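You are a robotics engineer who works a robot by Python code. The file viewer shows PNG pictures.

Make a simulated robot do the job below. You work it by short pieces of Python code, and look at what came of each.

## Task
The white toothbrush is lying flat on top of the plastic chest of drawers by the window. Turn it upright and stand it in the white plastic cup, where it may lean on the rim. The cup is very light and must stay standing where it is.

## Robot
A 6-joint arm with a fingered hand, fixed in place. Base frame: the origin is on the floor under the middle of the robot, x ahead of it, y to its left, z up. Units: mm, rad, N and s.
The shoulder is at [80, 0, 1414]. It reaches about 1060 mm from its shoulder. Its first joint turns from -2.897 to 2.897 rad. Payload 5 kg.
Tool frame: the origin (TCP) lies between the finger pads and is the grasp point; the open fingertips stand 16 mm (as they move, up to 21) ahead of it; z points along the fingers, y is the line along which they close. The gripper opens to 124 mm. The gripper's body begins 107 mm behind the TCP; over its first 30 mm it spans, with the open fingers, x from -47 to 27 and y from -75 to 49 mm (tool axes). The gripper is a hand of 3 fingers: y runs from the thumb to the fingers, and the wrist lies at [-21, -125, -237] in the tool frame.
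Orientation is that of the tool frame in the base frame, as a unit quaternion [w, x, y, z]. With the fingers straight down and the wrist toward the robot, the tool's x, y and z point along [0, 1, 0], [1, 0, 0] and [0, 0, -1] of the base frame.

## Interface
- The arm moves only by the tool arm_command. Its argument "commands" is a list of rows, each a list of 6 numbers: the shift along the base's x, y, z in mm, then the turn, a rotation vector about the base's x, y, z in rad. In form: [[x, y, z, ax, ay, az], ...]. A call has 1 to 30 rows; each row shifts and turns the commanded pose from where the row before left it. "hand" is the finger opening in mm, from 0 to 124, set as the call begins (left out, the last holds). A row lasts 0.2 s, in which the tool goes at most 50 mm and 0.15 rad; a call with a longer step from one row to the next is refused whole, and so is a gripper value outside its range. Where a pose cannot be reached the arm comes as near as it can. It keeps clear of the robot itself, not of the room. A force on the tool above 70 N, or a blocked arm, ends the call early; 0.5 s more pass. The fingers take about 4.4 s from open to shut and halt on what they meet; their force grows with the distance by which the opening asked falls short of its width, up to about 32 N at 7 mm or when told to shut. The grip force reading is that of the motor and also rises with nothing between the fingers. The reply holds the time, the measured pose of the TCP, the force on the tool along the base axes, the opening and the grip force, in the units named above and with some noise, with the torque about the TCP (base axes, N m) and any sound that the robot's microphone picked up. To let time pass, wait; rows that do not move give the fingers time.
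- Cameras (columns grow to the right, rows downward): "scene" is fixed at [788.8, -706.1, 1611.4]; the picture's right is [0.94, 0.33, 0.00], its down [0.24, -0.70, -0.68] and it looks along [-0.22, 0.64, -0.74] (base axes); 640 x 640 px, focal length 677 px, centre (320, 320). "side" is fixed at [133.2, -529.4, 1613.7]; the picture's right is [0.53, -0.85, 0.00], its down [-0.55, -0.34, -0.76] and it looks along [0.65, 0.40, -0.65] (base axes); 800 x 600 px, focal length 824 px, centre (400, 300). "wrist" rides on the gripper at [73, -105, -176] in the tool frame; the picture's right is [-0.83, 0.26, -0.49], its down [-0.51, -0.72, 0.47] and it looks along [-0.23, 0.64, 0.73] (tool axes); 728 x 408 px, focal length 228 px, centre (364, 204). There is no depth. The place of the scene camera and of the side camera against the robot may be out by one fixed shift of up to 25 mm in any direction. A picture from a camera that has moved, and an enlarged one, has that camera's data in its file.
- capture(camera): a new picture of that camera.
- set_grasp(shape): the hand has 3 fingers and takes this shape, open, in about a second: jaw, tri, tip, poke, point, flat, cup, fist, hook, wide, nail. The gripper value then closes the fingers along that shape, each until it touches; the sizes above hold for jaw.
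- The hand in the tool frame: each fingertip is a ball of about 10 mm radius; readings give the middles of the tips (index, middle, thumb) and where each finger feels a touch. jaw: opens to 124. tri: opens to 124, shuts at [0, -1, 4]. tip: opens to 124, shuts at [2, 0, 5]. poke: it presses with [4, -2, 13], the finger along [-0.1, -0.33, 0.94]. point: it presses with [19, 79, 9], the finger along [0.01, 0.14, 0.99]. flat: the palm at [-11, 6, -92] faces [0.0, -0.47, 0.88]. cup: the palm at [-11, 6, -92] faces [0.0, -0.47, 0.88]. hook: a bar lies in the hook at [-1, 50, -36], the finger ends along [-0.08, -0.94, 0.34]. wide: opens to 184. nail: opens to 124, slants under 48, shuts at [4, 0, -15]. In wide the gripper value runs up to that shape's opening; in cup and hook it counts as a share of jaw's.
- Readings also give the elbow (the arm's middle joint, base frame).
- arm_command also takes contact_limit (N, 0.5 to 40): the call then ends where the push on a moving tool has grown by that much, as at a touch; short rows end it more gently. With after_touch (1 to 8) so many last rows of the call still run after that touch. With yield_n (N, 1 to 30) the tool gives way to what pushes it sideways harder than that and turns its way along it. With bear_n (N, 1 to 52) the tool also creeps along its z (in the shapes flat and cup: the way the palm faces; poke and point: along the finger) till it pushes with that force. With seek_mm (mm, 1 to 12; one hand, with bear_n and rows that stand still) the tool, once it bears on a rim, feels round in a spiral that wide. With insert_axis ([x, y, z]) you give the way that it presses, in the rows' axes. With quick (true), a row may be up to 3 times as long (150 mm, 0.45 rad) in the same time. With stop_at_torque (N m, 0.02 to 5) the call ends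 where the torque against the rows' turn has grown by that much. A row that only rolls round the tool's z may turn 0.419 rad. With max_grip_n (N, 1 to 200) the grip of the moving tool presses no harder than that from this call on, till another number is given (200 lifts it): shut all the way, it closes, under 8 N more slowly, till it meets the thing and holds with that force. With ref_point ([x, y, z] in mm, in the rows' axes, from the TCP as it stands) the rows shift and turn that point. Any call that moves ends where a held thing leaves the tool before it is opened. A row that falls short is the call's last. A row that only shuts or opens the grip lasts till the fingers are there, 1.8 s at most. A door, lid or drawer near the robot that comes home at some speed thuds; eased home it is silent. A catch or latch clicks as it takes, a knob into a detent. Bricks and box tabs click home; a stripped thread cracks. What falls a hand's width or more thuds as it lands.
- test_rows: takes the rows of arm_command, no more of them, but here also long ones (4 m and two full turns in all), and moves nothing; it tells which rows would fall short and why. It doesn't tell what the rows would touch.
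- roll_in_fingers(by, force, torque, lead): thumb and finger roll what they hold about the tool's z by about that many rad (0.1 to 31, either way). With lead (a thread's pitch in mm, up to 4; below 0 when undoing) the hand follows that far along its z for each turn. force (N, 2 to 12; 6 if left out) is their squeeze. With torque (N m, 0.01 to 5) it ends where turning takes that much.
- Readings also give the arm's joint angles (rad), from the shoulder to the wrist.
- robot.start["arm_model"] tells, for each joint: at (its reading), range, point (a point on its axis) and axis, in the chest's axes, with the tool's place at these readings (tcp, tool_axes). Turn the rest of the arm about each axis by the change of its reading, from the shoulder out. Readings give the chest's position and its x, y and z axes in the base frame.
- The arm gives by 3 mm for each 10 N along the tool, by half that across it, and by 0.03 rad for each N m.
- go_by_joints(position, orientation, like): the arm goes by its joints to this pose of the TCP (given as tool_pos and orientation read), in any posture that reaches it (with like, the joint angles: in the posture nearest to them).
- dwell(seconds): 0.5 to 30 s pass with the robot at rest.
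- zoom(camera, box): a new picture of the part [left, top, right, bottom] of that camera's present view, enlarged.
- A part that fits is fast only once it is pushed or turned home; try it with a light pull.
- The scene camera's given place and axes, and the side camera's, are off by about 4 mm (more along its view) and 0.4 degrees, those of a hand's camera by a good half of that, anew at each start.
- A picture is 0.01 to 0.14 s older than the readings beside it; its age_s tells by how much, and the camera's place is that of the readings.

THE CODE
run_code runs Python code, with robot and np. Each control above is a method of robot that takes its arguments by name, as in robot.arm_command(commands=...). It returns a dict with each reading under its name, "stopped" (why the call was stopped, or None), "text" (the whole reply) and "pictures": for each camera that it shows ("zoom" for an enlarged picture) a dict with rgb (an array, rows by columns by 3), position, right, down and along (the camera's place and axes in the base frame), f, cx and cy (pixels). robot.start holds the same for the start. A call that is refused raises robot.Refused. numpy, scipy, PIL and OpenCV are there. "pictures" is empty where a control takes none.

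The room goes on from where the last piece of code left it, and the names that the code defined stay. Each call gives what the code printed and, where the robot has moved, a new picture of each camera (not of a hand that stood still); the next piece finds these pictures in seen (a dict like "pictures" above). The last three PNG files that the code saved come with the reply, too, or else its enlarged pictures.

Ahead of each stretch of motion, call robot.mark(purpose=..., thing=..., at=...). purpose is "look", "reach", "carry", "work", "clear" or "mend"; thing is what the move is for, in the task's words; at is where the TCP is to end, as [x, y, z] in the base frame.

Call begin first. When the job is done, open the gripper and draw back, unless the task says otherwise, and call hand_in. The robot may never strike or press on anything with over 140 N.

Request:
begin()

```text
The code runs in /workdir/runs/start0.
time_s: 0.0
tool_pos: [712.4, 213.1, 1149.0]
orientation: [0.0, 0.707, 0.708, 0.001]
ft_force: [-0.5, -0.6, 0.7]
moment: [0.02, 0.03, 0.01]
width: 123.6
gripper_force: 0.0
shape: jaw
fingertips: [[9.6, 70.7, 4.2], [-16.2, 72.3, 5.1], [-0.4, -72.1, 1.9]]
joint angles: [-0.361, 0.67, 0.0, 1.82, -0.225, -1.869, 0.227]
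elbow: [347.6, 100.8, 1114.3]
chest position: [-0.1, 1.2, 1418.1]
chest axes: [[1.0, -0.0004, 0.0], [0.0004, 1.0, 0.0], [0.0, 0.0, 1.0]]
at 0 s; pictures: scene, wrist, side
```

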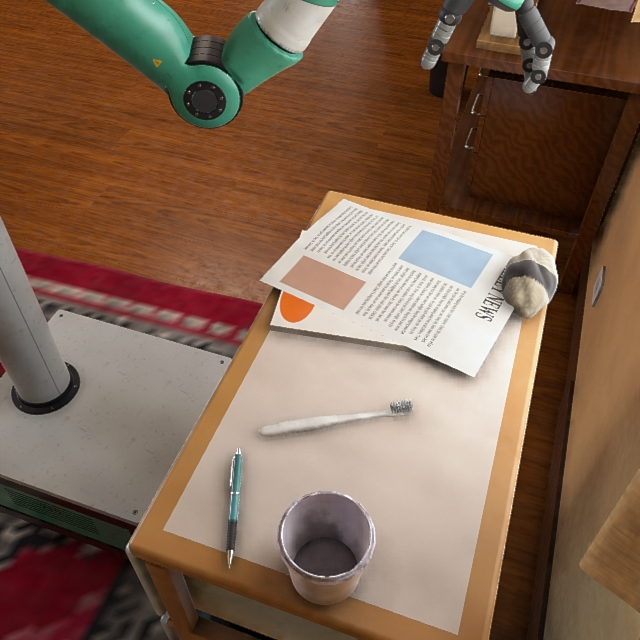

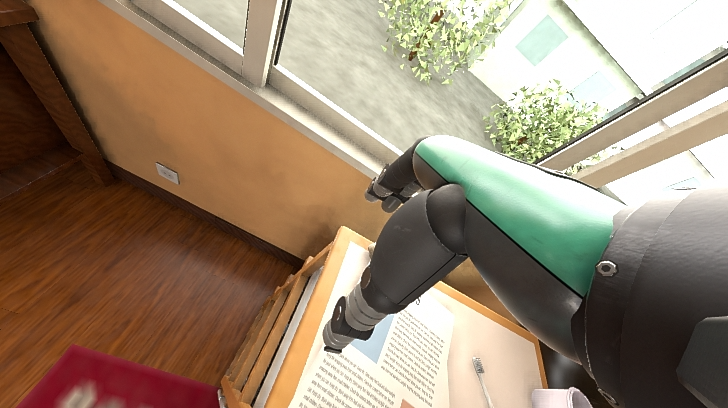

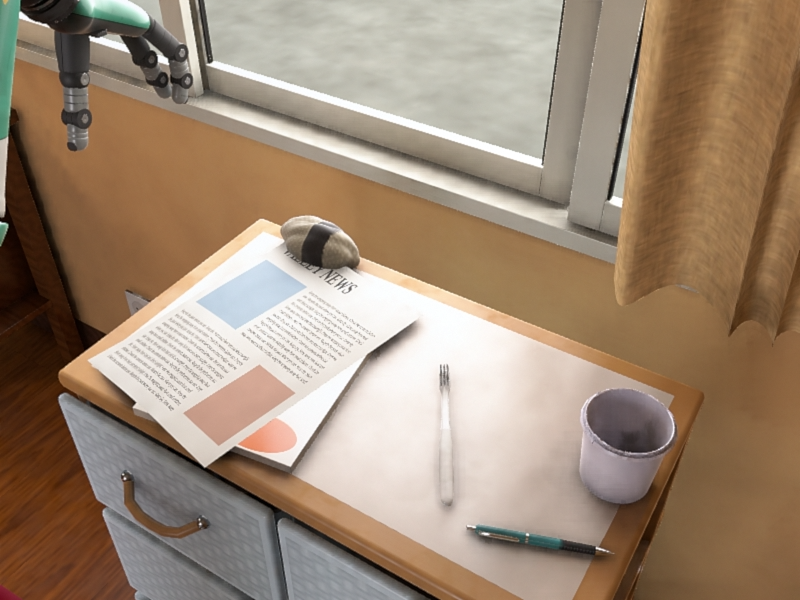

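```python
from PIL import Image
import json
print(robot.start.keys())
print(robot.start['arm_model'])
for k,p in robot.start['pictures'].items():
    print(k,{a:b for a,b in p.items() if a!='rgb'})
z1=robot.zoom(camera='scene',box=[240,330,440,530]); z2=robot.zoom(camera='side',box=[360,350,530,520])
for z in (z1,z2):
    p=z['pictures']['zoom']; print(p['rgb'].shape,{a:b for a,b in p.items() if a!='rgb'})
```

```text
dict_keys(['stopped', 'text', 'time_s', 'tool_pos', 'orientation', 'ft_force', 'moment', 'width', 'gripper_force', 'shape', 'fingertips', 'joint angles', 'elbow', 'chest position', 'chest axes', 'pictures', 'arm_model'])
{'at': [-0.36216, 0.67056, 0.0, 1.82073, -0.22515, -1.87012, 0.22637], 'range': [[-2.86234, 2.86234], [-1.15192, 2.16421], [0.0, 0.0], [0.03491, 2.56563], [-2.86234, 2.86234], [-2.00713, 0.95993], [-3.00197, 3.00197]], 'point': [[80.0, 0.0, 101.9], [80.0, 0.0, -4.8], [152.3, 27.4, -102.4], [350.1, 102.3, -305.3], [446.3, 138.8, -235.6], [588.0, 192.4, -36.4], [630.1, 192.4, -92.3]], 'axis': [[0.0, 0.0, -1.0], [0.3543, -0.9351, 0.0], [0.0, 0.0, 0.0], [0.3543, -0.9351, 0.0], [0.5662, 0.2145, 0.7959], [0.1791, -0.9745, 0.1352], [0.6019, -0.0002, -0.7986]], 'slides': [False, False, False, False, False, False, False], 'tcp': [712.8, 213.7, -273.9], 'tool_axes': [[0.0002, 1.0, -0.0001], [1.0, -0.0002, 0.0001], [0.0001, -0.0001, -1.0]]}
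scene {'position': array([ 788.8, -706.1, 1611.4]), 'right': array([0.9443, 0.3291, 0.    ]), 'down': array([ 0.2424, -0.6957, -0.6762]), 'along': array([-0.2225,  0.6386, -0.7367]), 'f': 676.6, 'cx': 320.0, 'cy': 320.0, 'age_s': 0.102}
wrist {'position': array([ 607.7,  285.7, 1323.4]), 'right': array([ 0.2605, -0.8304,  0.4925]), 'down': array([-0.7214, -0.5064, -0.4723]), 'along': array([ 0.6416, -0.2323, -0.7311]), 'f': 227.5, 'cx': 364.0, 'cy': 204.0, 'age_s': 0.033}
side {'position': array([ 133.2, -529.4, 1613.7]), 'right': array([ 0.5281, -0.8492,  0.    ]), 'down': array([-0.5504, -0.3424, -0.7615]), 'along': array([ 0.6466,  0.4022, -0.6482]), 'f': 824.2, 'cx': 400.0, 'cy': 300.0, 'age_s': 0.076}
(640, 640, 3) {'position': array([ 788.8, -706.1, 1611.4]), 'right': array([0.9443, 0.3291, 0.    ]), 'down': array([ 0.2424, -0.6957, -0.6762]), 'along': array([-0.2225,  0.6386, -0.7367]), 'f': 2165.2, 'cx': 256.0, 'cy': -32.0, 'age_s': 0.102}
(600, 800, 3) {'position': array([ 133.2, -529.4, 1613.7]), 'right': array([ 0.5281, -0.8492,  0.    ]), 'down': array([-0.5504, -0.3424, -0.7615]), 'along': array([ 0.6466,  0.4022, -0.6482]), 'f': 2909.1, 'cx': 241.2, 'cy': -176.5, 'age_s': 0.076}
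at 0 s; pictures: 002_zoom.png, 003_zoom.png
```

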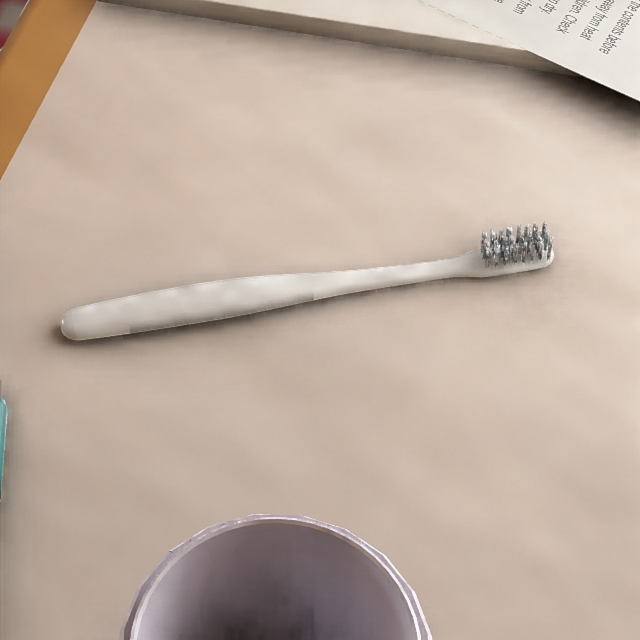

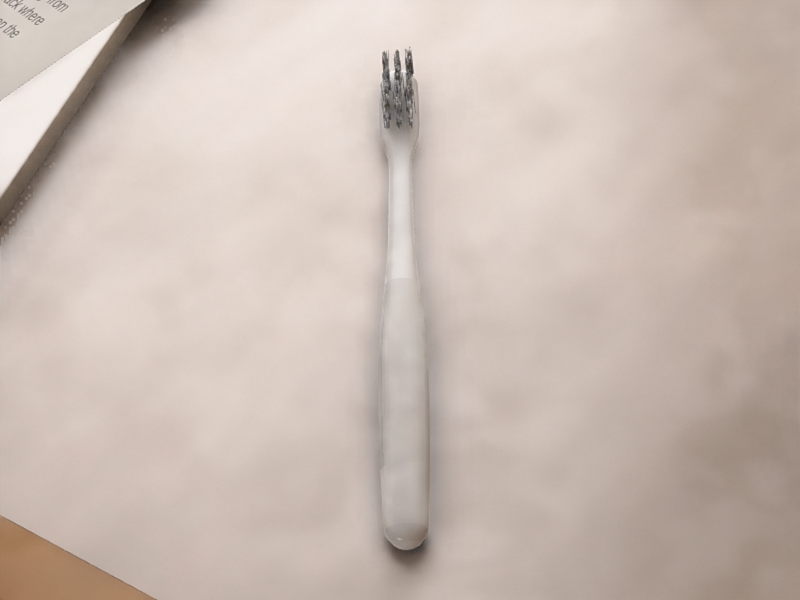

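```python
Z={'b_scene':z1['pictures']['zoom'],'b_side':z2['pictures']['zoom']}
def ray(p,u,v):
    d=np.array(p['along'])+np.array(p['right'])*(u-p['cx'])/p['f']+np.array(p['down'])*(v-p['cy'])/p['f']
    return np.array(p['position'],float),d/np.linalg.norm(d)
def tri(*rs):
    A=np.zeros((3,3));b=np.zeros(3)
    for o,d in rs:
        M=np.eye(3)-np.outer(d,d);A+=M;b+=M@o
    x=np.linalg.solve(A,b)
    return x,[round(float(np.linalg.norm((np.eye(3)-np.outer(d,d))@(x-o))),1) for o,d in rs]
def proj(p,X):
    r=np.array(X,float)-p['position']
    return np.array([p['cx']+p['f']*(r@p['right'])/(r@p['along']),p['cy']+p['f']*(r@p['down'])/(r@p['along'])])
def onz(p,u,v,z):
    o,d=ray(p,u,v);return o+d*(z-o[2])/d[2]
np.set_printoptions(precision=3,suppress=True)
print('tail',tri(ray(Z['b_scene'],62,324),ray(Z['b_side'],405,540)))
print('head',tri(ray(Z['b_scene'],553,252),ray(Z['b_side'],399,78)))
Z['c_scene']=robot.zoom(camera='scene',box=[257,475,397,615])['pictures']['zoom']
Z['c_side']=robot.zoom(camera='side',box=[540,375,720,510])['pictures']['zoom']
Z['w0']=robot.zoom(camera='wrist',box=[440,300,632,408])['pictures']['zoom']
```

```text
tail (array([ 574.514, -309.165,  931.5  ]), [0.2, 0.2])
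head (array([ 737.8  , -214.397,  925.138]), [0.8, 0.8])
at 0 s; pictures: 004_zoom.png, 005_zoom.png, 006_zoom.png
```

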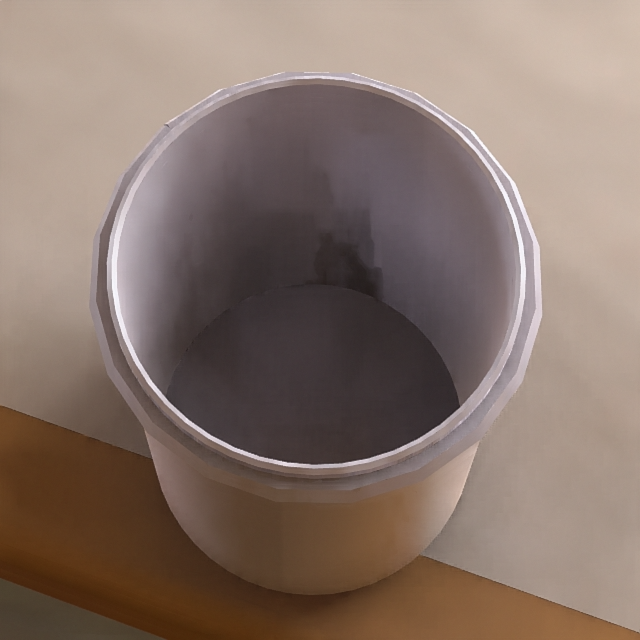

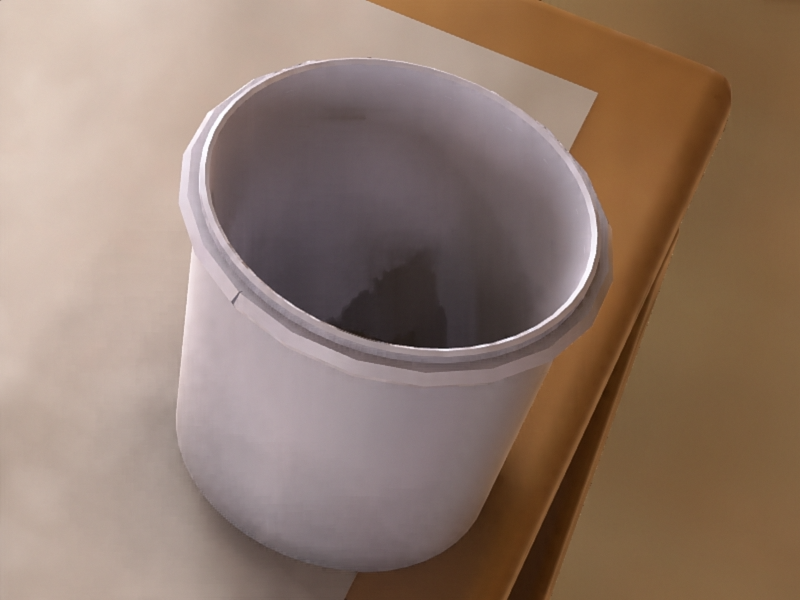

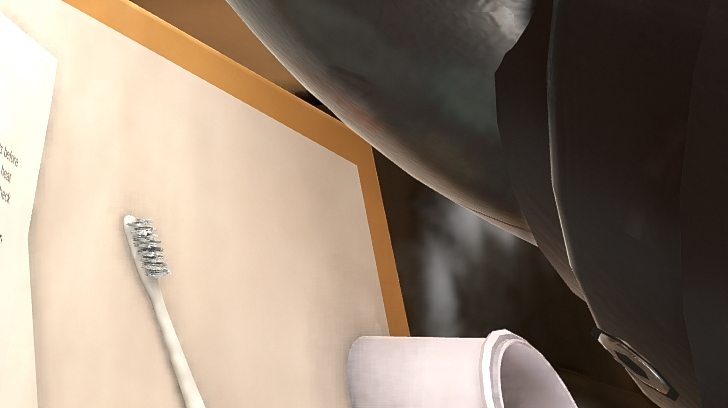

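```python
Z['f_scene']=robot.zoom(camera='scene',box=[405,0,565,160])['pictures']['zoom']
Z['f_side']=robot.zoom(camera='side',box=[30,15,230,165])['pictures']['zoom']
from scipy.spatial.transform import Rotation as Rot
def RQ(q): return Rot.from_quat([q[1],q[2],q[3],q[0]]).as_matrix()
s=robot.start
R0=RQ(s['orientation']);P0=np.array(s['tool_pos'])
tips=[P0+R0@np.array(t) for t in s['fingertips']]
from PIL import ImageDraw
for k in ('f_scene','f_side'):
    im=Image.fromarray(Z[k]['rgb'].astype('uint8'));d=ImageDraw.Draw(im)
    for t in tips:
        u,v=proj(Z[k],t); r=10*Z[k]['f']/((t-Z[k]['position'])@Z[k]['along'])
        print(k,t,u,v,r)
        d.ellipse([u-r,v-r,u+r,v+r],outline='red')
    im.save(k+'.png')
```

```text
f_scene [ 783.092  222.806 1144.914] 526.4016840780483 321.64726958815197 28.84995328441417
f_scene [ 784.73   197.009 1143.979] 521.1963649346723 360.5627788171678 29.355301081434416
f_scene [ 640.303  212.601 1146.997] 116.17941813725076 263.89845726164253 28.138535459439296
f_side [ 783.092  222.806 1144.914] 530.7944033699673 310.551053727881 32.114944896160985
f_side [ 784.73   197.009 1143.979] 596.4270128913942 331.44636092893563 32.38976887383894
f_side [ 640.303  212.601 1146.997] 193.9666380194376 508.9670419427009 35.495796232754344
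at 0 s; pictures: f_scene.png, f_side.png
```

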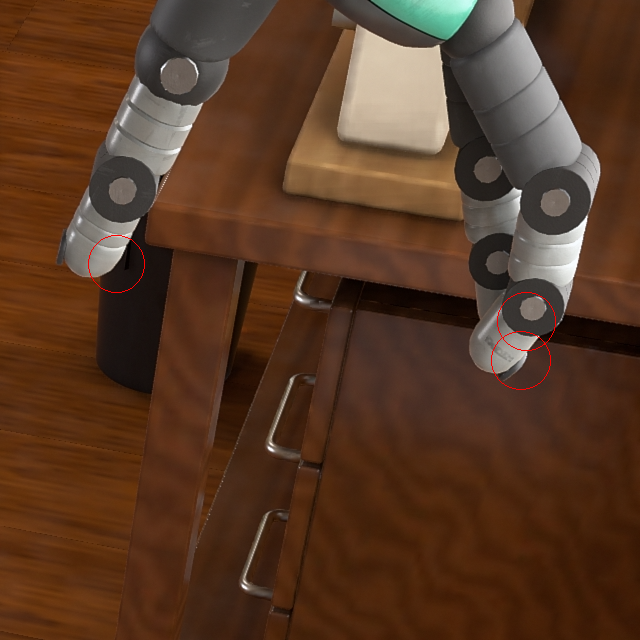

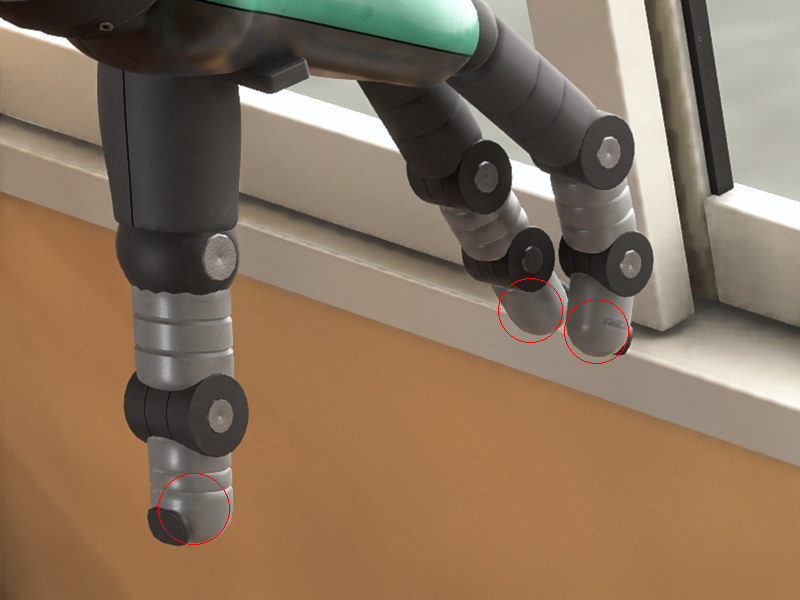

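```python
th=tri(ray(Z['f_scene'],91,249),ray(Z['f_side'],191,507)); mi=tri(ray(Z['f_scene'],498,346),ray(Z['f_side'],597,325))
print(th,th[0]-tips[2]);print(mi,mi[0]-tips[1])
from scipy.optimize import least_squares
rimS=[(107,280),(125,205),(165,143),(240,91),(315,79),(400,92),(470,142),(513,215),(526,280),(510,358),(460,423),(390,462),(318,472),(240,459),(170,415),(123,350)]
rimD=[(200,175),(215,120),(260,80),(350,59),(440,72),(520,110),(575,165),(597,235),(585,290),(540,333),(450,355),(370,349),(290,312),(225,250)]
def res(x):
    r=[]
    for k,L in (('c_scene',rimS),('c_side',rimD)):
        for u,v in L:
            r.append(np.linalg.norm(onz(Z[k],u,v,x[2])[:2]-x[:2])-x[3])
    return r
f=least_squares(res,[700,-400,1020,40]);print(f.x,np.std(f.fun))
S=s['pictures']
# top corners: inner panel
print('corner near-left',tri(ray(S['scene'],163,530),ray(S['side'],565,612)))
print('far right corner wrist/side',tri(ray(Z['w0'],358,166),ray(Z['c_side'],598,93)))
print('head 3',tri(ray(Z['b_scene'],553,252),ray(Z['b_side'],399,78),ray(Z['w0'],129,216)), proj(Z['w0'],[737.8,-214.4,925]))
print('paper corner',tri(ray(S['scene'],475,377),ray(S['side'],422,316)))
print('pen tip',tri(ray(S['scene'],229.5,569),ray(S['side'],614,554)))
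print('pen end',tri(ray(S['scene'],238.5,448),ray(S['side'],467,527)))
print('corner',tri(ray(S['scene'],329,191),ray(S['side'],59,374)))
print('corner',tri(ray(S['scene'],557,240),ray(S['side'],261,219)))
Z['t_scene']=robot.zoom(camera='scene',box=[245,375,352,482])['pictures']['zoom']
Z['h_scene']=robot.zoom(camera='scene',box=[320,360,427,467])['pictures']['zoom']
Z['p_side']=robot.zoom(camera='side',box=[420,430,640,595])['pictures']['zoom']
```

```text
(array([ 632.366,  202.382, 1155.316]), [0.7, 0.7]) [ -7.938 -10.219   8.319]
(array([ 776.223,  186.96 , 1152.694]), [0.3, 0.3]) [ -8.507 -10.05    8.715]
[ 701.925 -437.446 1008.05    42.654] 0.4731083110953492
corner near-left (array([ 527.058, -456.67 ,  934.489]), [1.7, 1.7])
far right corner wrist/side (array([ 857.109, -453.431,  909.886]), [0.4, 0.4])
head 3 (array([ 744.268, -207.731,  915.311]), [7.1, 3.4, 6.0]) [157.089 245.813]
paper corner (array([ 800.918, -146.176,  932.896]), [0.3, 0.3])
pen tip (array([ 609.173, -470.972,  928.977]), [0.7, 0.7])
pen end (array([ 560.659, -339.343,  932.219]), [0.3, 0.3])
corner (array([499.019, 169.335, 923.31 ]), [1.7, 1.7])
corner (array([872.18 , 170.607, 921.739]), [0.8, 0.8])
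at 0 s; pictures: 009_zoom.png, 010_zoom.png, 011_zoom.png
```

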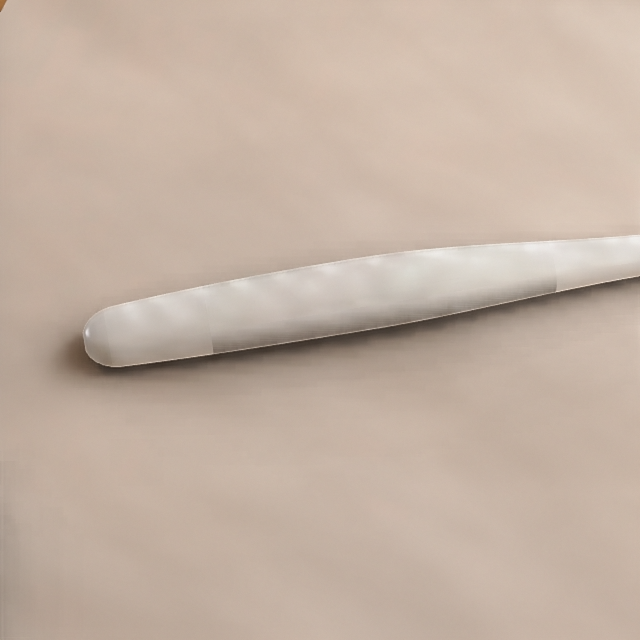

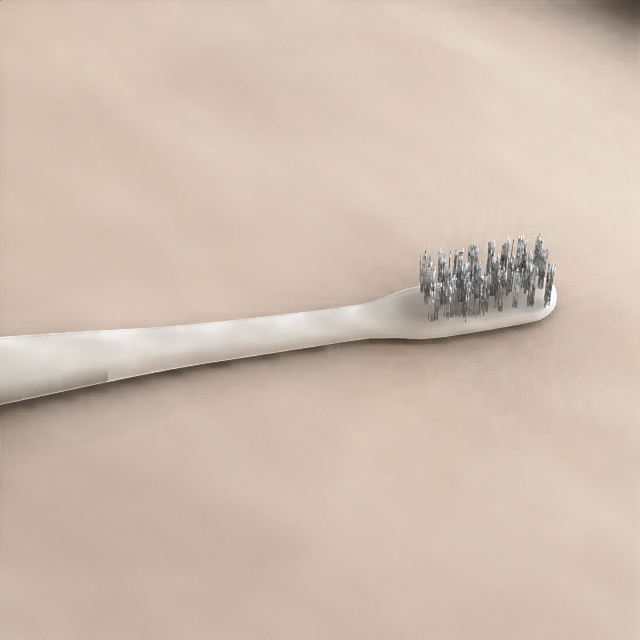

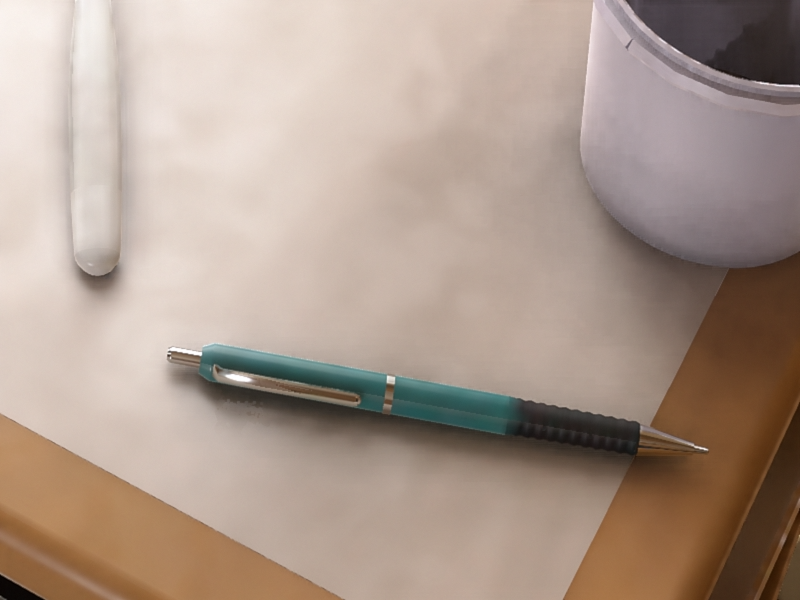

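```python
SH=np.array([8.2,10.1,-8.5])
tail=np.array([574.5,-309.2,931.5])+SH; head=np.array([737.8,-214.4,925.1])+SH
cup=np.array([701.9,-437.4,1008.0])+SH
dB=head-tail; LB=np.linalg.norm(dB); dB[2]=0; dB/=np.linalg.norm(dB); print(tail,head,LB,dB,np.degrees(np.arctan2(dB[1],dB[0])))
# widths along the brush in the side zoom
for v,(a,b) in {520:(382,428),400:(381,428),330:(382,425),280:(386,417),230:(388,414),170:(388,412),110:(381,419)}.items():
    A=onz(Z['b_side'],a,v,929);B=onz(Z['b_side'],b,v,929);m=(A+B)/2+SH
    print(v,'s',round((m-tail)@dB,1),'w',round(np.linalg.norm(A-B),1),m)
print('curtain',tri(ray(S['scene'],580,570),ray(S['side'],620,305)))
# cup floor
pts=[(168,390),(200,336),(250,298),(320,283),(382,301),(430,342),(457,400)]
def res2(x): return [np.linalg.norm(onz(Z['c_scene'],u,v,x[0])[:2]-f.x[:2])-x[1] for u,v in pts]
g=least_squares(res2,[925,35]);print('floor',g.x,g.fun)
pts2=[('c_scene',165,505),('c_scene',215,563),('c_scene',315,595),('c_scene',400,572),('c_scene',455,515),('c_side',180,455),('c_side',230,525),('c_side',350,571),('c_side',430,560),('c_side',470,530)]
def res3(x): return [np.linalg.norm(onz(Z[k],u,v,x[0])[:2]-f.x[:2])-x[1] for k,u,v in pts2]
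g=least_squares(res3,[925,35]);print('base',g.x,g.fun)
AM=s['arm_model'];CH=np.array(s['chest position'])
def fk(q):
    R=np.eye(3);t=np.zeros(3);pts=[]
    for i in range(7):
        a=np.array(AM['axis'][i]);p=np.array(AM['point'][i]);pts.append(R@p+t+CH)
        if np.linalg.norm(a)<.5: continue
        Ri=Rot.from_rotvec(a/np.linalg.norm(a)*(q[i]-AM['at'][i])).as_matrix()
        t=t+R@(p-Ri@p);R=R@Ri
    return R@np.array(AM['tcp'])+t+CH,R@np.array(AM['tool_axes']).T,pts
IDX=[0,1,3,4,5,6]
def ik(P,R,q0):
    def r(x):
        q=np.zeros(7);q[IDX]=x;p,Rr,_=fk(q)
        return np.r_[p-P,300*Rot.from_matrix(Rr@R.T).as_rotvec()]
    rg=np.array(AM['range'])[IDX]
    o=least_squares(r,np.clip(np.array(q0)[IDX],rg[:,0]+1e-3,rg[:,1]-1e-3),bounds=(rg[:,0],rg[:,1]))
    q=np.zeros(7);q[IDX]=o.x;return q,np.linalg.norm(o.fun)
def Rtool(yaw,pitch):
    # pitch 0: fingers down, x along heading; pitch 90: fingers along heading, x up
    h=np.array([np.cos(np.radians(yaw)),np.sin(np.radians(yaw)),0]);up=np.array([0,0,1.]);c,s_=np.cos(np.radians(pitch)),np.sin(np.radians(pitch))
    x=c*h+s_*up;z=s_*h-c*up;return np.c_[x,np.cross(z,x),z]
G=tail+dB*108;G[2]=915
qg,e=ik(G,Rtool(30.1,0),s['joint angles']);print('grasp',G,qg,e,fk(qg)[2][3],fk(qg)[2][5])
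for yaw in (60,30,0,-30,-60):
  for pit in (55,72,90):
    h=np.array([np.cos(np.radians(yaw)),np.sin(np.radians(yaw)),0])
    out=[]
    for dz in (25,130):
        q,e=ik(cup+h*45+[0,0,dz],Rtool(yaw,pit),qg);out.append((q[IDX].round(2),round(e,1),fk(q)[2][5].round(0)))
    print(yaw,pit,*out)
```

```text
[ 582.7 -299.1  923. ] [ 746.  -204.3  916.6] 188.93091329901515 [0.865 0.502 0.   ] 30.13630666430992
520 s 8.8 w 13.0 [ 590.347 -294.721  920.5  ]
400 s 51.4 w 13.8 [ 627.37  -273.666  920.5  ]
330 s 77.8 w 13.0 [ 650.229 -260.421  920.5  ]
280 s 97.5 w 9.5 [ 667.018 -250.238  920.5  ]
230 s 117.8 w 8.1 [ 684.636 -240.099  920.5  ]
170 s 143.1 w 7.6 [ 706.533 -227.35   920.5  ]
110 s 169.6 w 12.4 [ 729.554 -214.323  920.5  ]
curtain (array([ 948.317, -352.243,  932.549]), [3.9, 3.9])
floor [927.048  33.335] [ 1.176  0.396  0.215  0.26  -0.322 -0.761 -0.964]
base [925.326  36.757] [ 0.96   0.489 -0.085 -0.214 -0.597  0.161  0.463 -0.195 -0.223 -0.759]
grasp [ 676.102 -244.878  915.   ] [ 0.281  0.362  0.     1.627 -0.431 -1.498  0.687] 2.720121473699515e-13 [ 256.508  -49.837 1039.235] [ 595.07  -147.634 1152.513]
60 55 (array([ 0.85,  0.71,  1.01,  1.01, -1.28, -0.06]), np.float64(0.0), array([ 521., -505., 1143.])) (array([ 0.85,  0.77,  1.2 ,  0.97, -1.42,  0.15]), np.float64(0.0), array([ 521., -505., 1248.]))
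60 72 (array([ 0.89,  0.76,  0.74,  1.33, -1.26, -0.18]), np.float64(0.0), array([ 508., -527., 1078.])) (array([ 0.89,  0.75,  1.05,  1.25, -1.34,  0.11]), np.float64(0.0), array([ 508., -527., 1183.]))
60 90 (array([ 0.9 ,  0.93,  0.2 ,  1.69, -1.31, -0.45]), np.float64(6.7), array([ 501., -525., 1008.])) (array([ 0.9 ,  0.76,  0.84,  1.56, -1.3 ,  0.03]), np.float64(0.0), array([ 506., -532., 1108.]))
30 55 (array([ 0.75,  0.48,  1.42,  0.59, -0.96,  0.54]), np.float64(0.0), array([ 508., -400., 1143.])) (array([ 0.75,  0.56,  1.58,  0.52, -1.16,  0.69]), np.float64(0.0), array([ 508., -400., 1248.]))
30 72 (array([ 0.8 ,  0.43,  1.31,  1.  , -0.77,  0.35]), np.float64(0.0), array([ 485., -413., 1078.])) (array([ 0.8 ,  0.49,  1.52,  0.82, -0.93,  0.62]), np.float64(0.0), array([ 485., -413., 1183.]))
30 90 (array([ 0.8 ,  0.44,  1.1 ,  1.61, -0.68, -0.05]), np.float64(0.0), array([ 481., -415., 1003.])) (array([ 0.8 ,  0.44,  1.39,  1.27, -0.72,  0.39]), np.float64(0.0), array([ 481., -416., 1108.]))
0 55 (array([ 0.58,  0.41,  1.53, -0.2 , -0.86,  1.38]), np.float64(0.0), array([ 548., -303., 1143.])) (array([ 0.58,  0.5 ,  1.68, -0.17, -1.1 ,  1.33]), np.float64(0.0), array([ 548., -303., 1248.]))
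0 72 (array([ 0.6 ,  0.32,  1.48, -0.14, -0.48,  1.52]), np.float64(0.0), array([ 523., -303., 1078.])) (array([ 0.6 ,  0.39,  1.67, -0.1 , -0.74,  1.47]), np.float64(0.0), array([ 523., -303., 1183.]))
0 90 (array([ 0.61,  0.31,  1.3 , -0.84, -0.05,  2.41]), np.float64(0.0), array([ 518., -303., 1003.])) (array([ 0.61,  0.33,  1.56, -0.13, -0.31,  1.69]), np.float64(0.0), array([ 518., -303., 1108.]))
-30 55 (array([ 0.41,  0.52,  1.36, -0.83, -1.14,  2.09]), np.float64(0.0), array([ 632., -238., 1143.])) (array([ 0.41,  0.6 ,  1.51, -0.77, -1.31,  1.91]), np.float64(0.0), array([ 632., -238., 1248.]))
-30 72 (array([ 0.4 ,  0.43,  1.32, -1.09, -0.89,  2.49]), np.float64(0.0), array([ 610., -225., 1078.])) (array([ 0.4 ,  0.48,  1.53, -0.93, -1.03,  2.23]), np.float64(0.0), array([ 610., -226., 1183.]))
-30 90 (array([ 0.41,  0.39,  1.22, -1.46, -0.76,  3.  ]), np.float64(17.5), array([ 599., -223., 1023.])) (array([ 0.4 ,  0.42,  1.41, -1.31, -0.8 ,  2.77]), np.float64(0.0), array([ 606., -223., 1108.]))
-60 55 (array([ 0.33,  0.8 ,  0.85, -1.09, -1.51,  2.62]), np.float64(0.0), array([ 737., -225., 1143.])) (array([ 0.33,  0.84,  1.07, -1.09, -1.63,  2.4 ]), np.float64(0.0), array([ 737., -225., 1248.]))
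-60 72 (array([ 0.31,  0.74,  0.78, -1.33, -1.4 ,  2.96]), np.float64(0.0), array([ 724., -203., 1078.])) (array([ 0.31,  0.74,  1.07, -1.29, -1.48,  2.68]), np.float64(0.0), array([ 724., -203., 1183.]))
-60 90 (array([ 0.31,  0.6 ,  0.99, -1.47, -1.32,  3.  ]), np.float64(56.3), array([ 684., -194., 1057.])) (array([ 0.3 ,  0.69,  1.  , -1.53, -1.38,  3.  ]), np.float64(11.8), array([ 713., -197., 1119.]))
at 0 s; pictures: none, as the robot has not moved
```

```python
def show(r):
    print(r['text'])
cmdP=P0.copy();cmdR=R0.copy()
def rows_to(poses):
    rows=[];p=cmdP.copy();R=cmdR.copy()
    for P,Rn in poses:
        rows.append([float(v) for v in np.r_[P-p,Rot.from_matrix(Rn@R.T).as_rotvec()]]);p=np.array(P,float);R=Rn
    return rows
def run(poses,**kw):
    global cmdP,cmdR,last
    rows=rows_to(poses)
    last=robot.arm_command(commands=rows,**kw)
    if last['stopped'] or 'bear_n' in kw:
        cmdP=np.array(last['tool_pos'],float);cmdR=RQ(last['orientation'])
    else:
        cmdP=np.array(poses[-1][0],float);cmdR=poses[-1][1]
    show(last);return last
def slerp(Ra,Rb,t): return Rot.from_rotvec(Rot.from_matrix(Rb@Ra.T).as_rotvec()*t).as_matrix()@Ra
def ease(t): t=np.clip(t,0,1);return t*t*(3-2*t)
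def bez(pts,t):
    pts=[np.array(p,float) for p in pts]
    while len(pts)>1: pts=[a*(1-t)+b*t for a,b in zip(pts,pts[1:])]
    return pts[0]
Rg=Rtool(30.1,0)
G=tail+dB*108;G[2]=915
pre=G-Rg[:,0]*4+[0,0,40]
N=18
poses=[(bez([cmdP,pre+[0,25,110],pre],ease(i/N)),slerp(cmdR,Rg,ease(i/(N-2)))) for i in range(1,N+1)]
rw=np.array(rows_to(poses));print(np.linalg.norm(rw[:,:3],axis=1).max(),np.linalg.norm(rw[:,3:],axis=1).max())
print(robot.test_rows(commands=rw.tolist())['text'])
robot.mark(purpose='reach',thing='white toothbrush',at=[float(v) for v in pre])
show(robot.set_grasp(shape='nail'))
run(poses,hand=22)
```

```text
50.30934782397579 0.09763265116742277
every row is in reach
fingertips at the last pose, as now bent (base frame): [[716.0, -303.0, 950.0], [695.0, -317.0, 949.0], [637.0, -184.0, 952.0]]
time_s: 0.9
tool_pos: [712.4, 213.1, 1149.0]
orientation: [0.0, 0.707, 0.708, 0.001]
ft_force: [-0.3, -0.3, 0.7]
moment: [0.01, -0.02, -0.01]
width: 118.8
gripper_force: 0.1
shape: nail
fingertips: [[0.9, 67.0, 3.5], [-13.1, -4.1, -50.7], [-0.4, -72.1, 1.9]]
joint angles: [-0.363, 0.67, 0.0, 1.82, -0.225, -1.869, 0.227]
elbow: [347.6, 100.8, 1114.3]
chest position: [-0.1, 1.2, 1418.1]
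chest axes: [[1.0, -0.0004, 0.0], [0.0004, 1.0, 0.0], [0.0, 0.0, 1.0]]
Traceback (most recent call last):
  File "code6", line 34, in <module>
    run(poses,hand=22)
    ~~~^^^^^^^^^^^^^^^
  File "code6", line 13, in run
    last=robot.arm_command(commands=rows,**kw)
Refused: row 6 steps farther than a row can; nothing moved
at 1 s; pictures: scene, wrist, side
```

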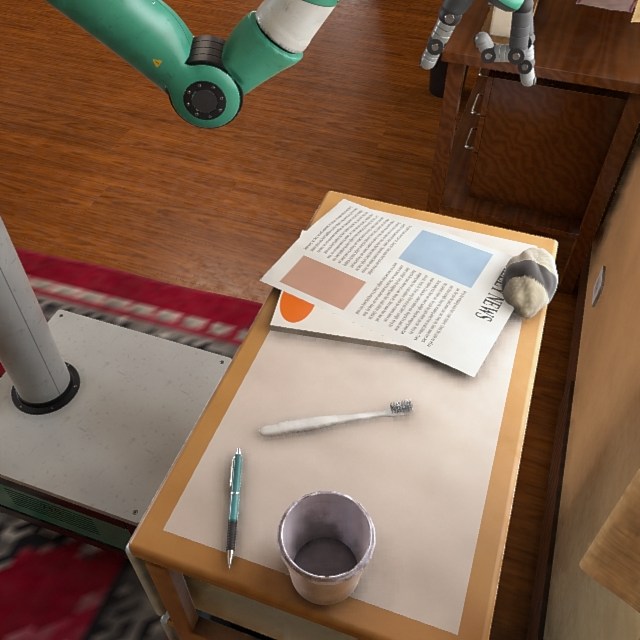

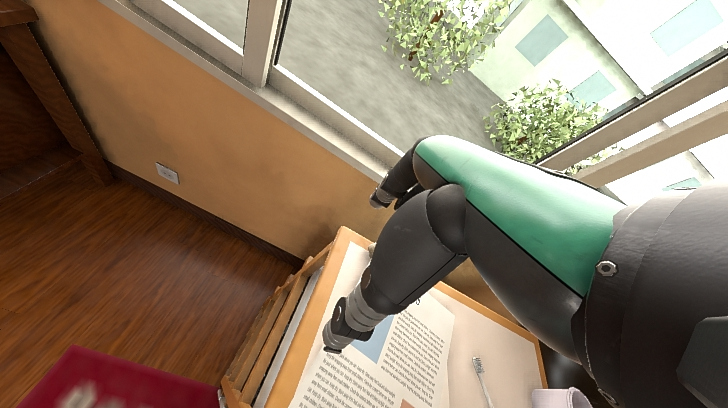

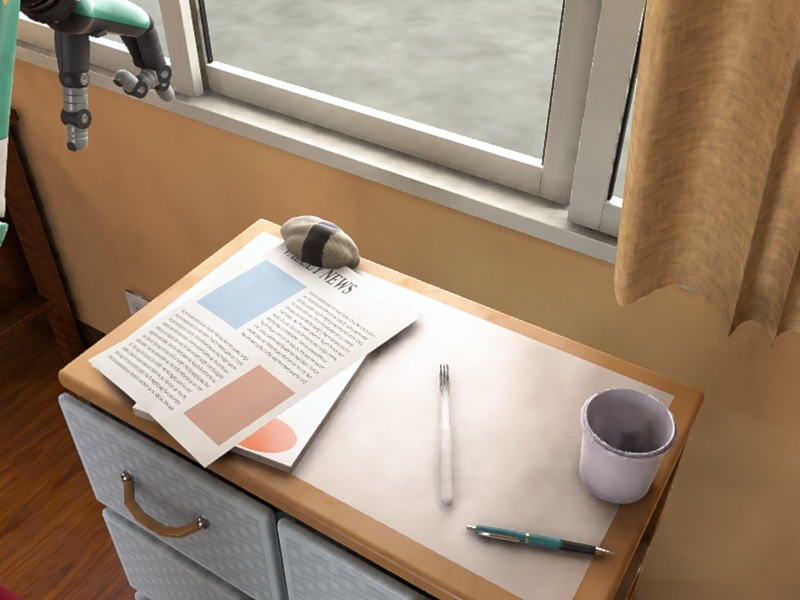

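```python
pre=G-Rg[:,0]*4+[0,0,30]
N=20
poses=[(bez([cmdP,pre+[0,25,120],pre],ease(i/N)),slerp(cmdR,Rg,ease(i/(N-2)))) for i in range(1,N+1)]
rw=np.array(rows_to(poses));print(np.linalg.norm(rw[:,:3],axis=1).max(),np.linalg.norm(rw[:,3:],axis=1).max())
robot.mark(purpose='reach',thing='white toothbrush',at=[float(v) for v in pre])
run(poses,hand=22)
def zoomat(cam,X,half):
    p=robot.capture(camera=cam)['pictures'][cam]
    u,v=proj(p,np.array(X)-(0 if cam=='wrist' else SH));H,W=p['rgb'].shape[:2]
    hw=half*W/H
    l=int(np.clip(u-hw,0,W-2*hw));t=int(np.clip(v-half,0,H-2*half))
    return robot.zoom(camera=cam,box=[l,t,int(l+2*hw),int(t+2*half)])['pictures']['zoom']
for c in ('scene','side','wrist'):
    Z['g_'+c]=zoomat(c,G+[0,0,20],70 if c!='wrist' else 100)
```

```text
45.626585489188955 0.08687994032022886
time_s: 5.9
tool_pos: [672.7, -246.7, 944.6]
orientation: [-0.002, 0.965, 0.261, -0.001]
ft_force: [0.2, 0.2, 0.2]
moment: [-0.01, 0.01, 0.03]
width: 21.4
gripper_force: 0.1
shape: nail
fingertips: [[4.6, 20.4, -13.7], [-13.6, -3.5, -57.0], [2.5, -21.9, -15.4]]
joint angles: [0.286, 0.375, 0.0, 1.679, -0.424, -1.559, 0.653]
elbow: [261.4, -52.3, 1042.1]
joints allow a turn about the tool's z of: [1.047, -2.967]
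chest position: [-0.1, 1.2, 1418.1]
chest axes: [[1.0, -0.0004, 0.0], [0.0004, 1.0, 0.0], [0.0, 0.0, 1.0]]
at 6 s; pictures: scene, wrist, side, 018_zoom.png, 020_zoom.png, 022_zoom.png
```

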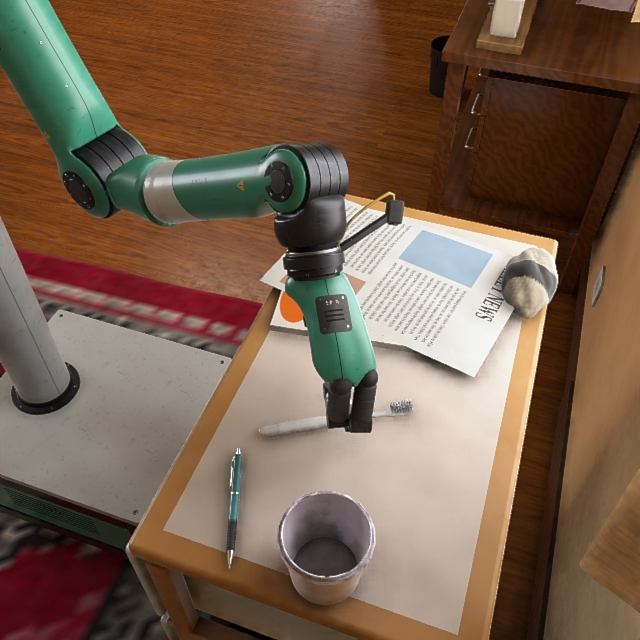

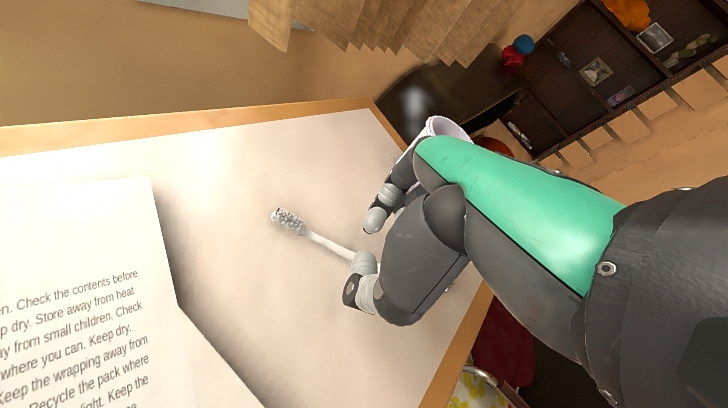

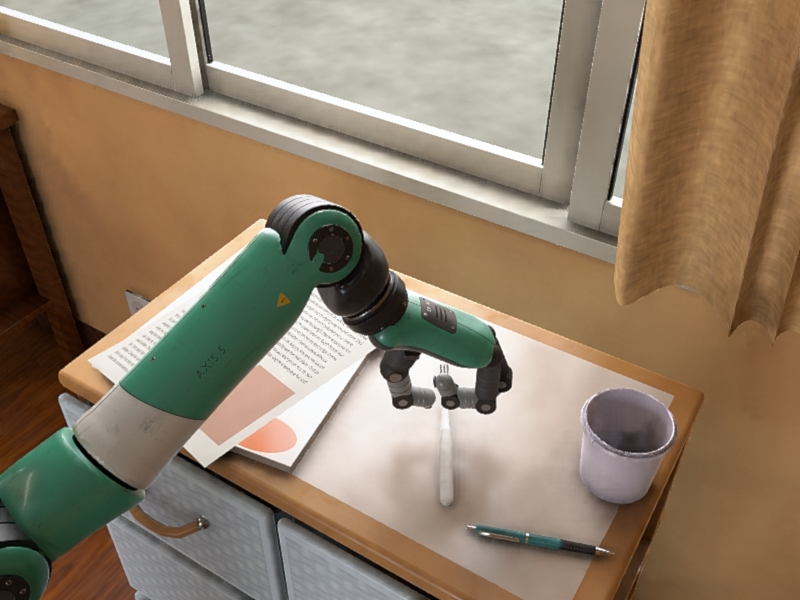

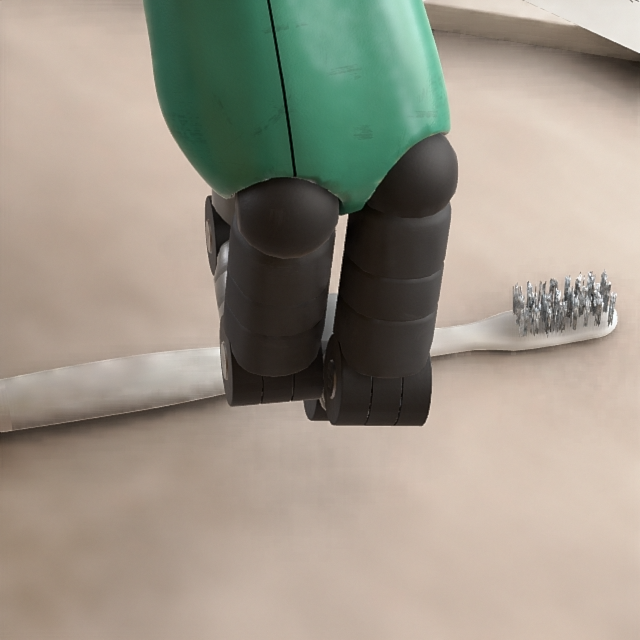

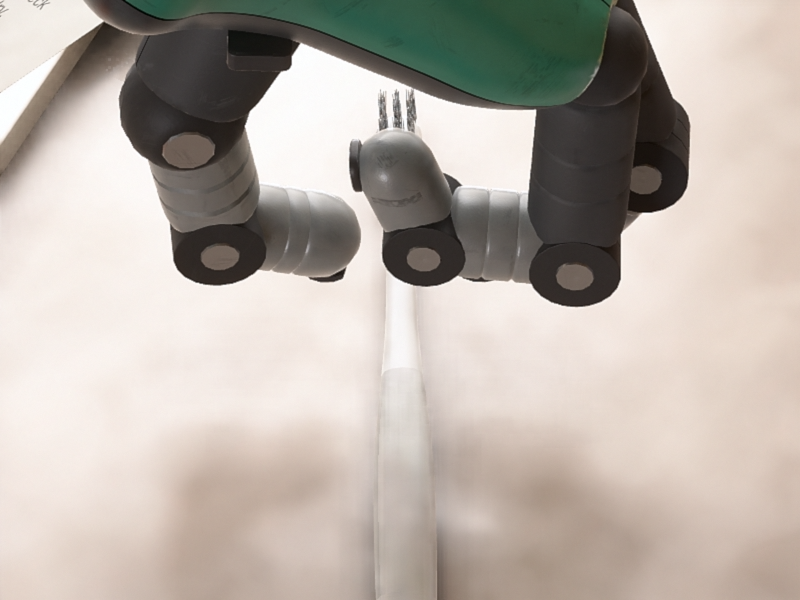

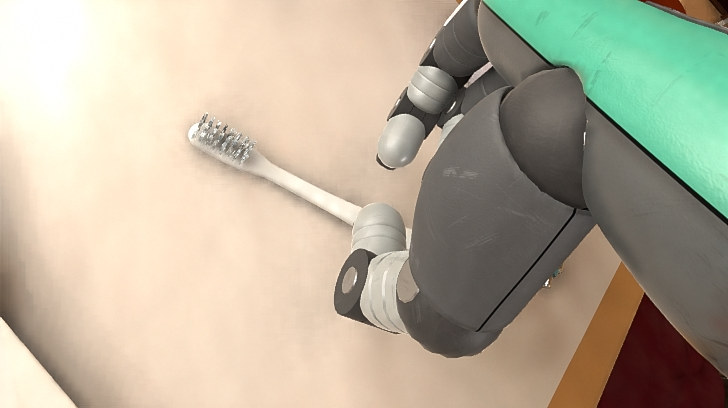

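```python
def tipsW(r):
    R=RQ(r['orientation']);return [np.array(r['tool_pos'])+R@np.array(t) for t in r['fingertips']]
def overlay(p,name,balls,lines=(),shift=SH):
    im=Image.fromarray(p['rgb'].astype('uint8'));d=ImageDraw.Draw(im)
    for X,rad in balls:
        X=np.array(X)-shift;u,v=proj(p,X);r=rad*p['f']/((X-p['position'])@p['along'])
        d.ellipse([u-r,v-r,u+r,v+r],outline='red')
    for L in lines:
        d.line([tuple(proj(p,np.array(X)-shift)) for X in L],fill='blue')
    im.save(name+'.png')
T=tipsW(last)
overlay(Z['g_side'],'o1',[(t,10) for t in T]+[(G+[0,0,5],2)],[[tail,head]])
overlay(Z['g_wrist'],'o2',[(t,10) for t in T]+[(G+[0,0,5],2)],[[tail,head]],shift=np.zeros(3))
def sray(p,u,v):
    o,d=ray(p,u,v);return o+SH,d
print(tri(sray(Z['b_scene'],553,252),sray(Z['b_side'],399,78),ray(Z['g_wrist'],190,131)))
print(tri(ray(Z['w0'],129,216),ray(Z['g_wrist'],190,131)))
print(T,(T[0]+T[2])/2,G)
```

```text
(array([ 747.725, -203.307,  915.609]), [1.7, 1.4, 2.3])
(array([ 749.227, -202.424,  916.885]), [0.4, 0.4])
[array([ 686.996, -262.046,  958.206]), array([ 659.36 , -250.723, 1001.627]), array([ 663.866, -226.577,  960.094])] [ 675.431 -244.311  959.15 ] [ 676.102 -244.878  915.   ]
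at 6 s; pictures: o1.png, o2.png
```

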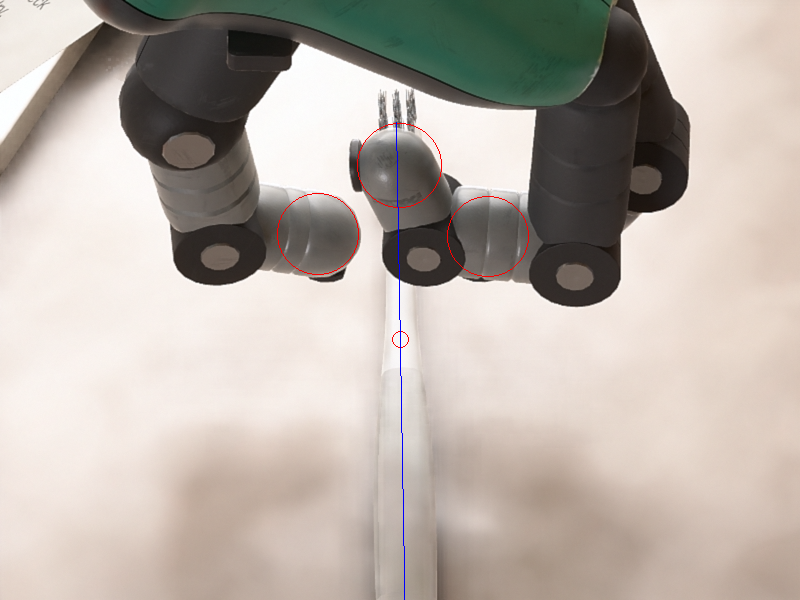

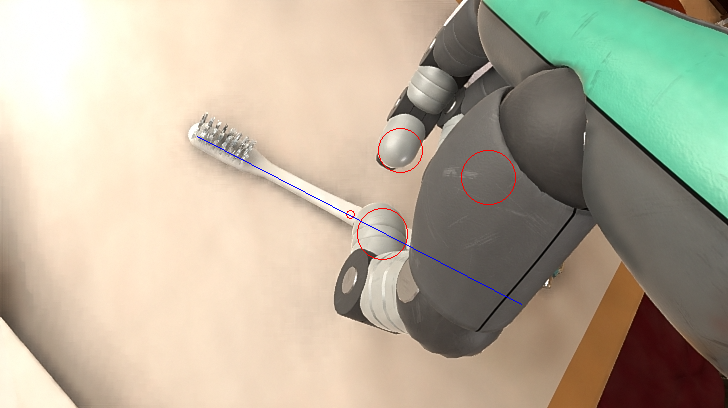

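```python
G=tail+dB*121;G[2]=915
tgt=G-Rg[:,0]*3.7+Rg[:,1]*0.7;tgt[2]=917
robot.mark(purpose='reach',thing='white toothbrush',at=[float(tgt[0]),float(tgt[1]),912.0])
N=5
run([(bez([cmdP,tgt+[0,0,16],tgt],ease(i/N)),Rg) for i in range(1,N+1)])
r=run([(cmdP,cmdR)]*4,bear_n=3)
if r['ft_force'][2]>1.5:
    r=run([(cmdP,cmdR)]*5,bear_n=3,hand=0,max_grip_n=5)
for c in ('side','wrist'):
    Z['g2_'+c]=zoomat(c,G+[0,0,10],70)
```

```text
time_s: 7.2
tool_pos: [686.1, -242.3, 917.2]
orientation: [-0.002, 0.965, 0.261, -0.001]
ft_force: [0.2, -0.6, 0.7]
moment: [-0.02, 0.01, -0.01]
width: 21.4
gripper_force: 0.0
shape: nail
fingertips: [[4.6, 20.4, -13.7], [-13.6, -3.5, -57.0], [2.5, -21.9, -15.4]]
joint angles: [0.269, 0.377, 0.0, 1.593, -0.435, -1.491, 0.7]
elbow: [264.2, -49.3, 1041.1]
joints allow a turn about the tool's z of: [1.222, -2.793]
chest position: [0.0, 1.2, 1418.1]
chest axes: [[1.0, -0.0004, 0.0], [0.0004, 1.0, 0.0], [0.0, 0.0, 1.0]]
time_s: 8.4
tool_pos: [684.3, -241.3, 911.0]
orientation: [-0.002, 0.965, 0.261, -0.001]
ft_force: [-0.5, 0.1, -0.6]
mean force: [0.21, -0.12, -0.25]
moment: [0.0, 0.02, -0.01]
width: 21.4
gripper_force: 0.0
shape: nail
fingertips: [[4.6, 20.4, -13.7], [-13.6, -3.5, -57.0], [2.5, -21.9, -15.4]]
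joint angles: [0.269, 0.374, 0.0, 1.587, -0.435, -1.48, 0.705]
elbow: [258.8, -48.5, 1042.3]
joints allow a turn about the tool's z of: [1.745, -2.793]
chest position: [-0.1, 1.2, 1418.1]
chest axes: [[1.0, -0.0004, 0.0], [0.0004, 1.0, 0.0], [0.0, 0.0, 1.0]]
at 8 s; pictures: scene, wrist, side, 027_zoom.png, 029_zoom.png
```

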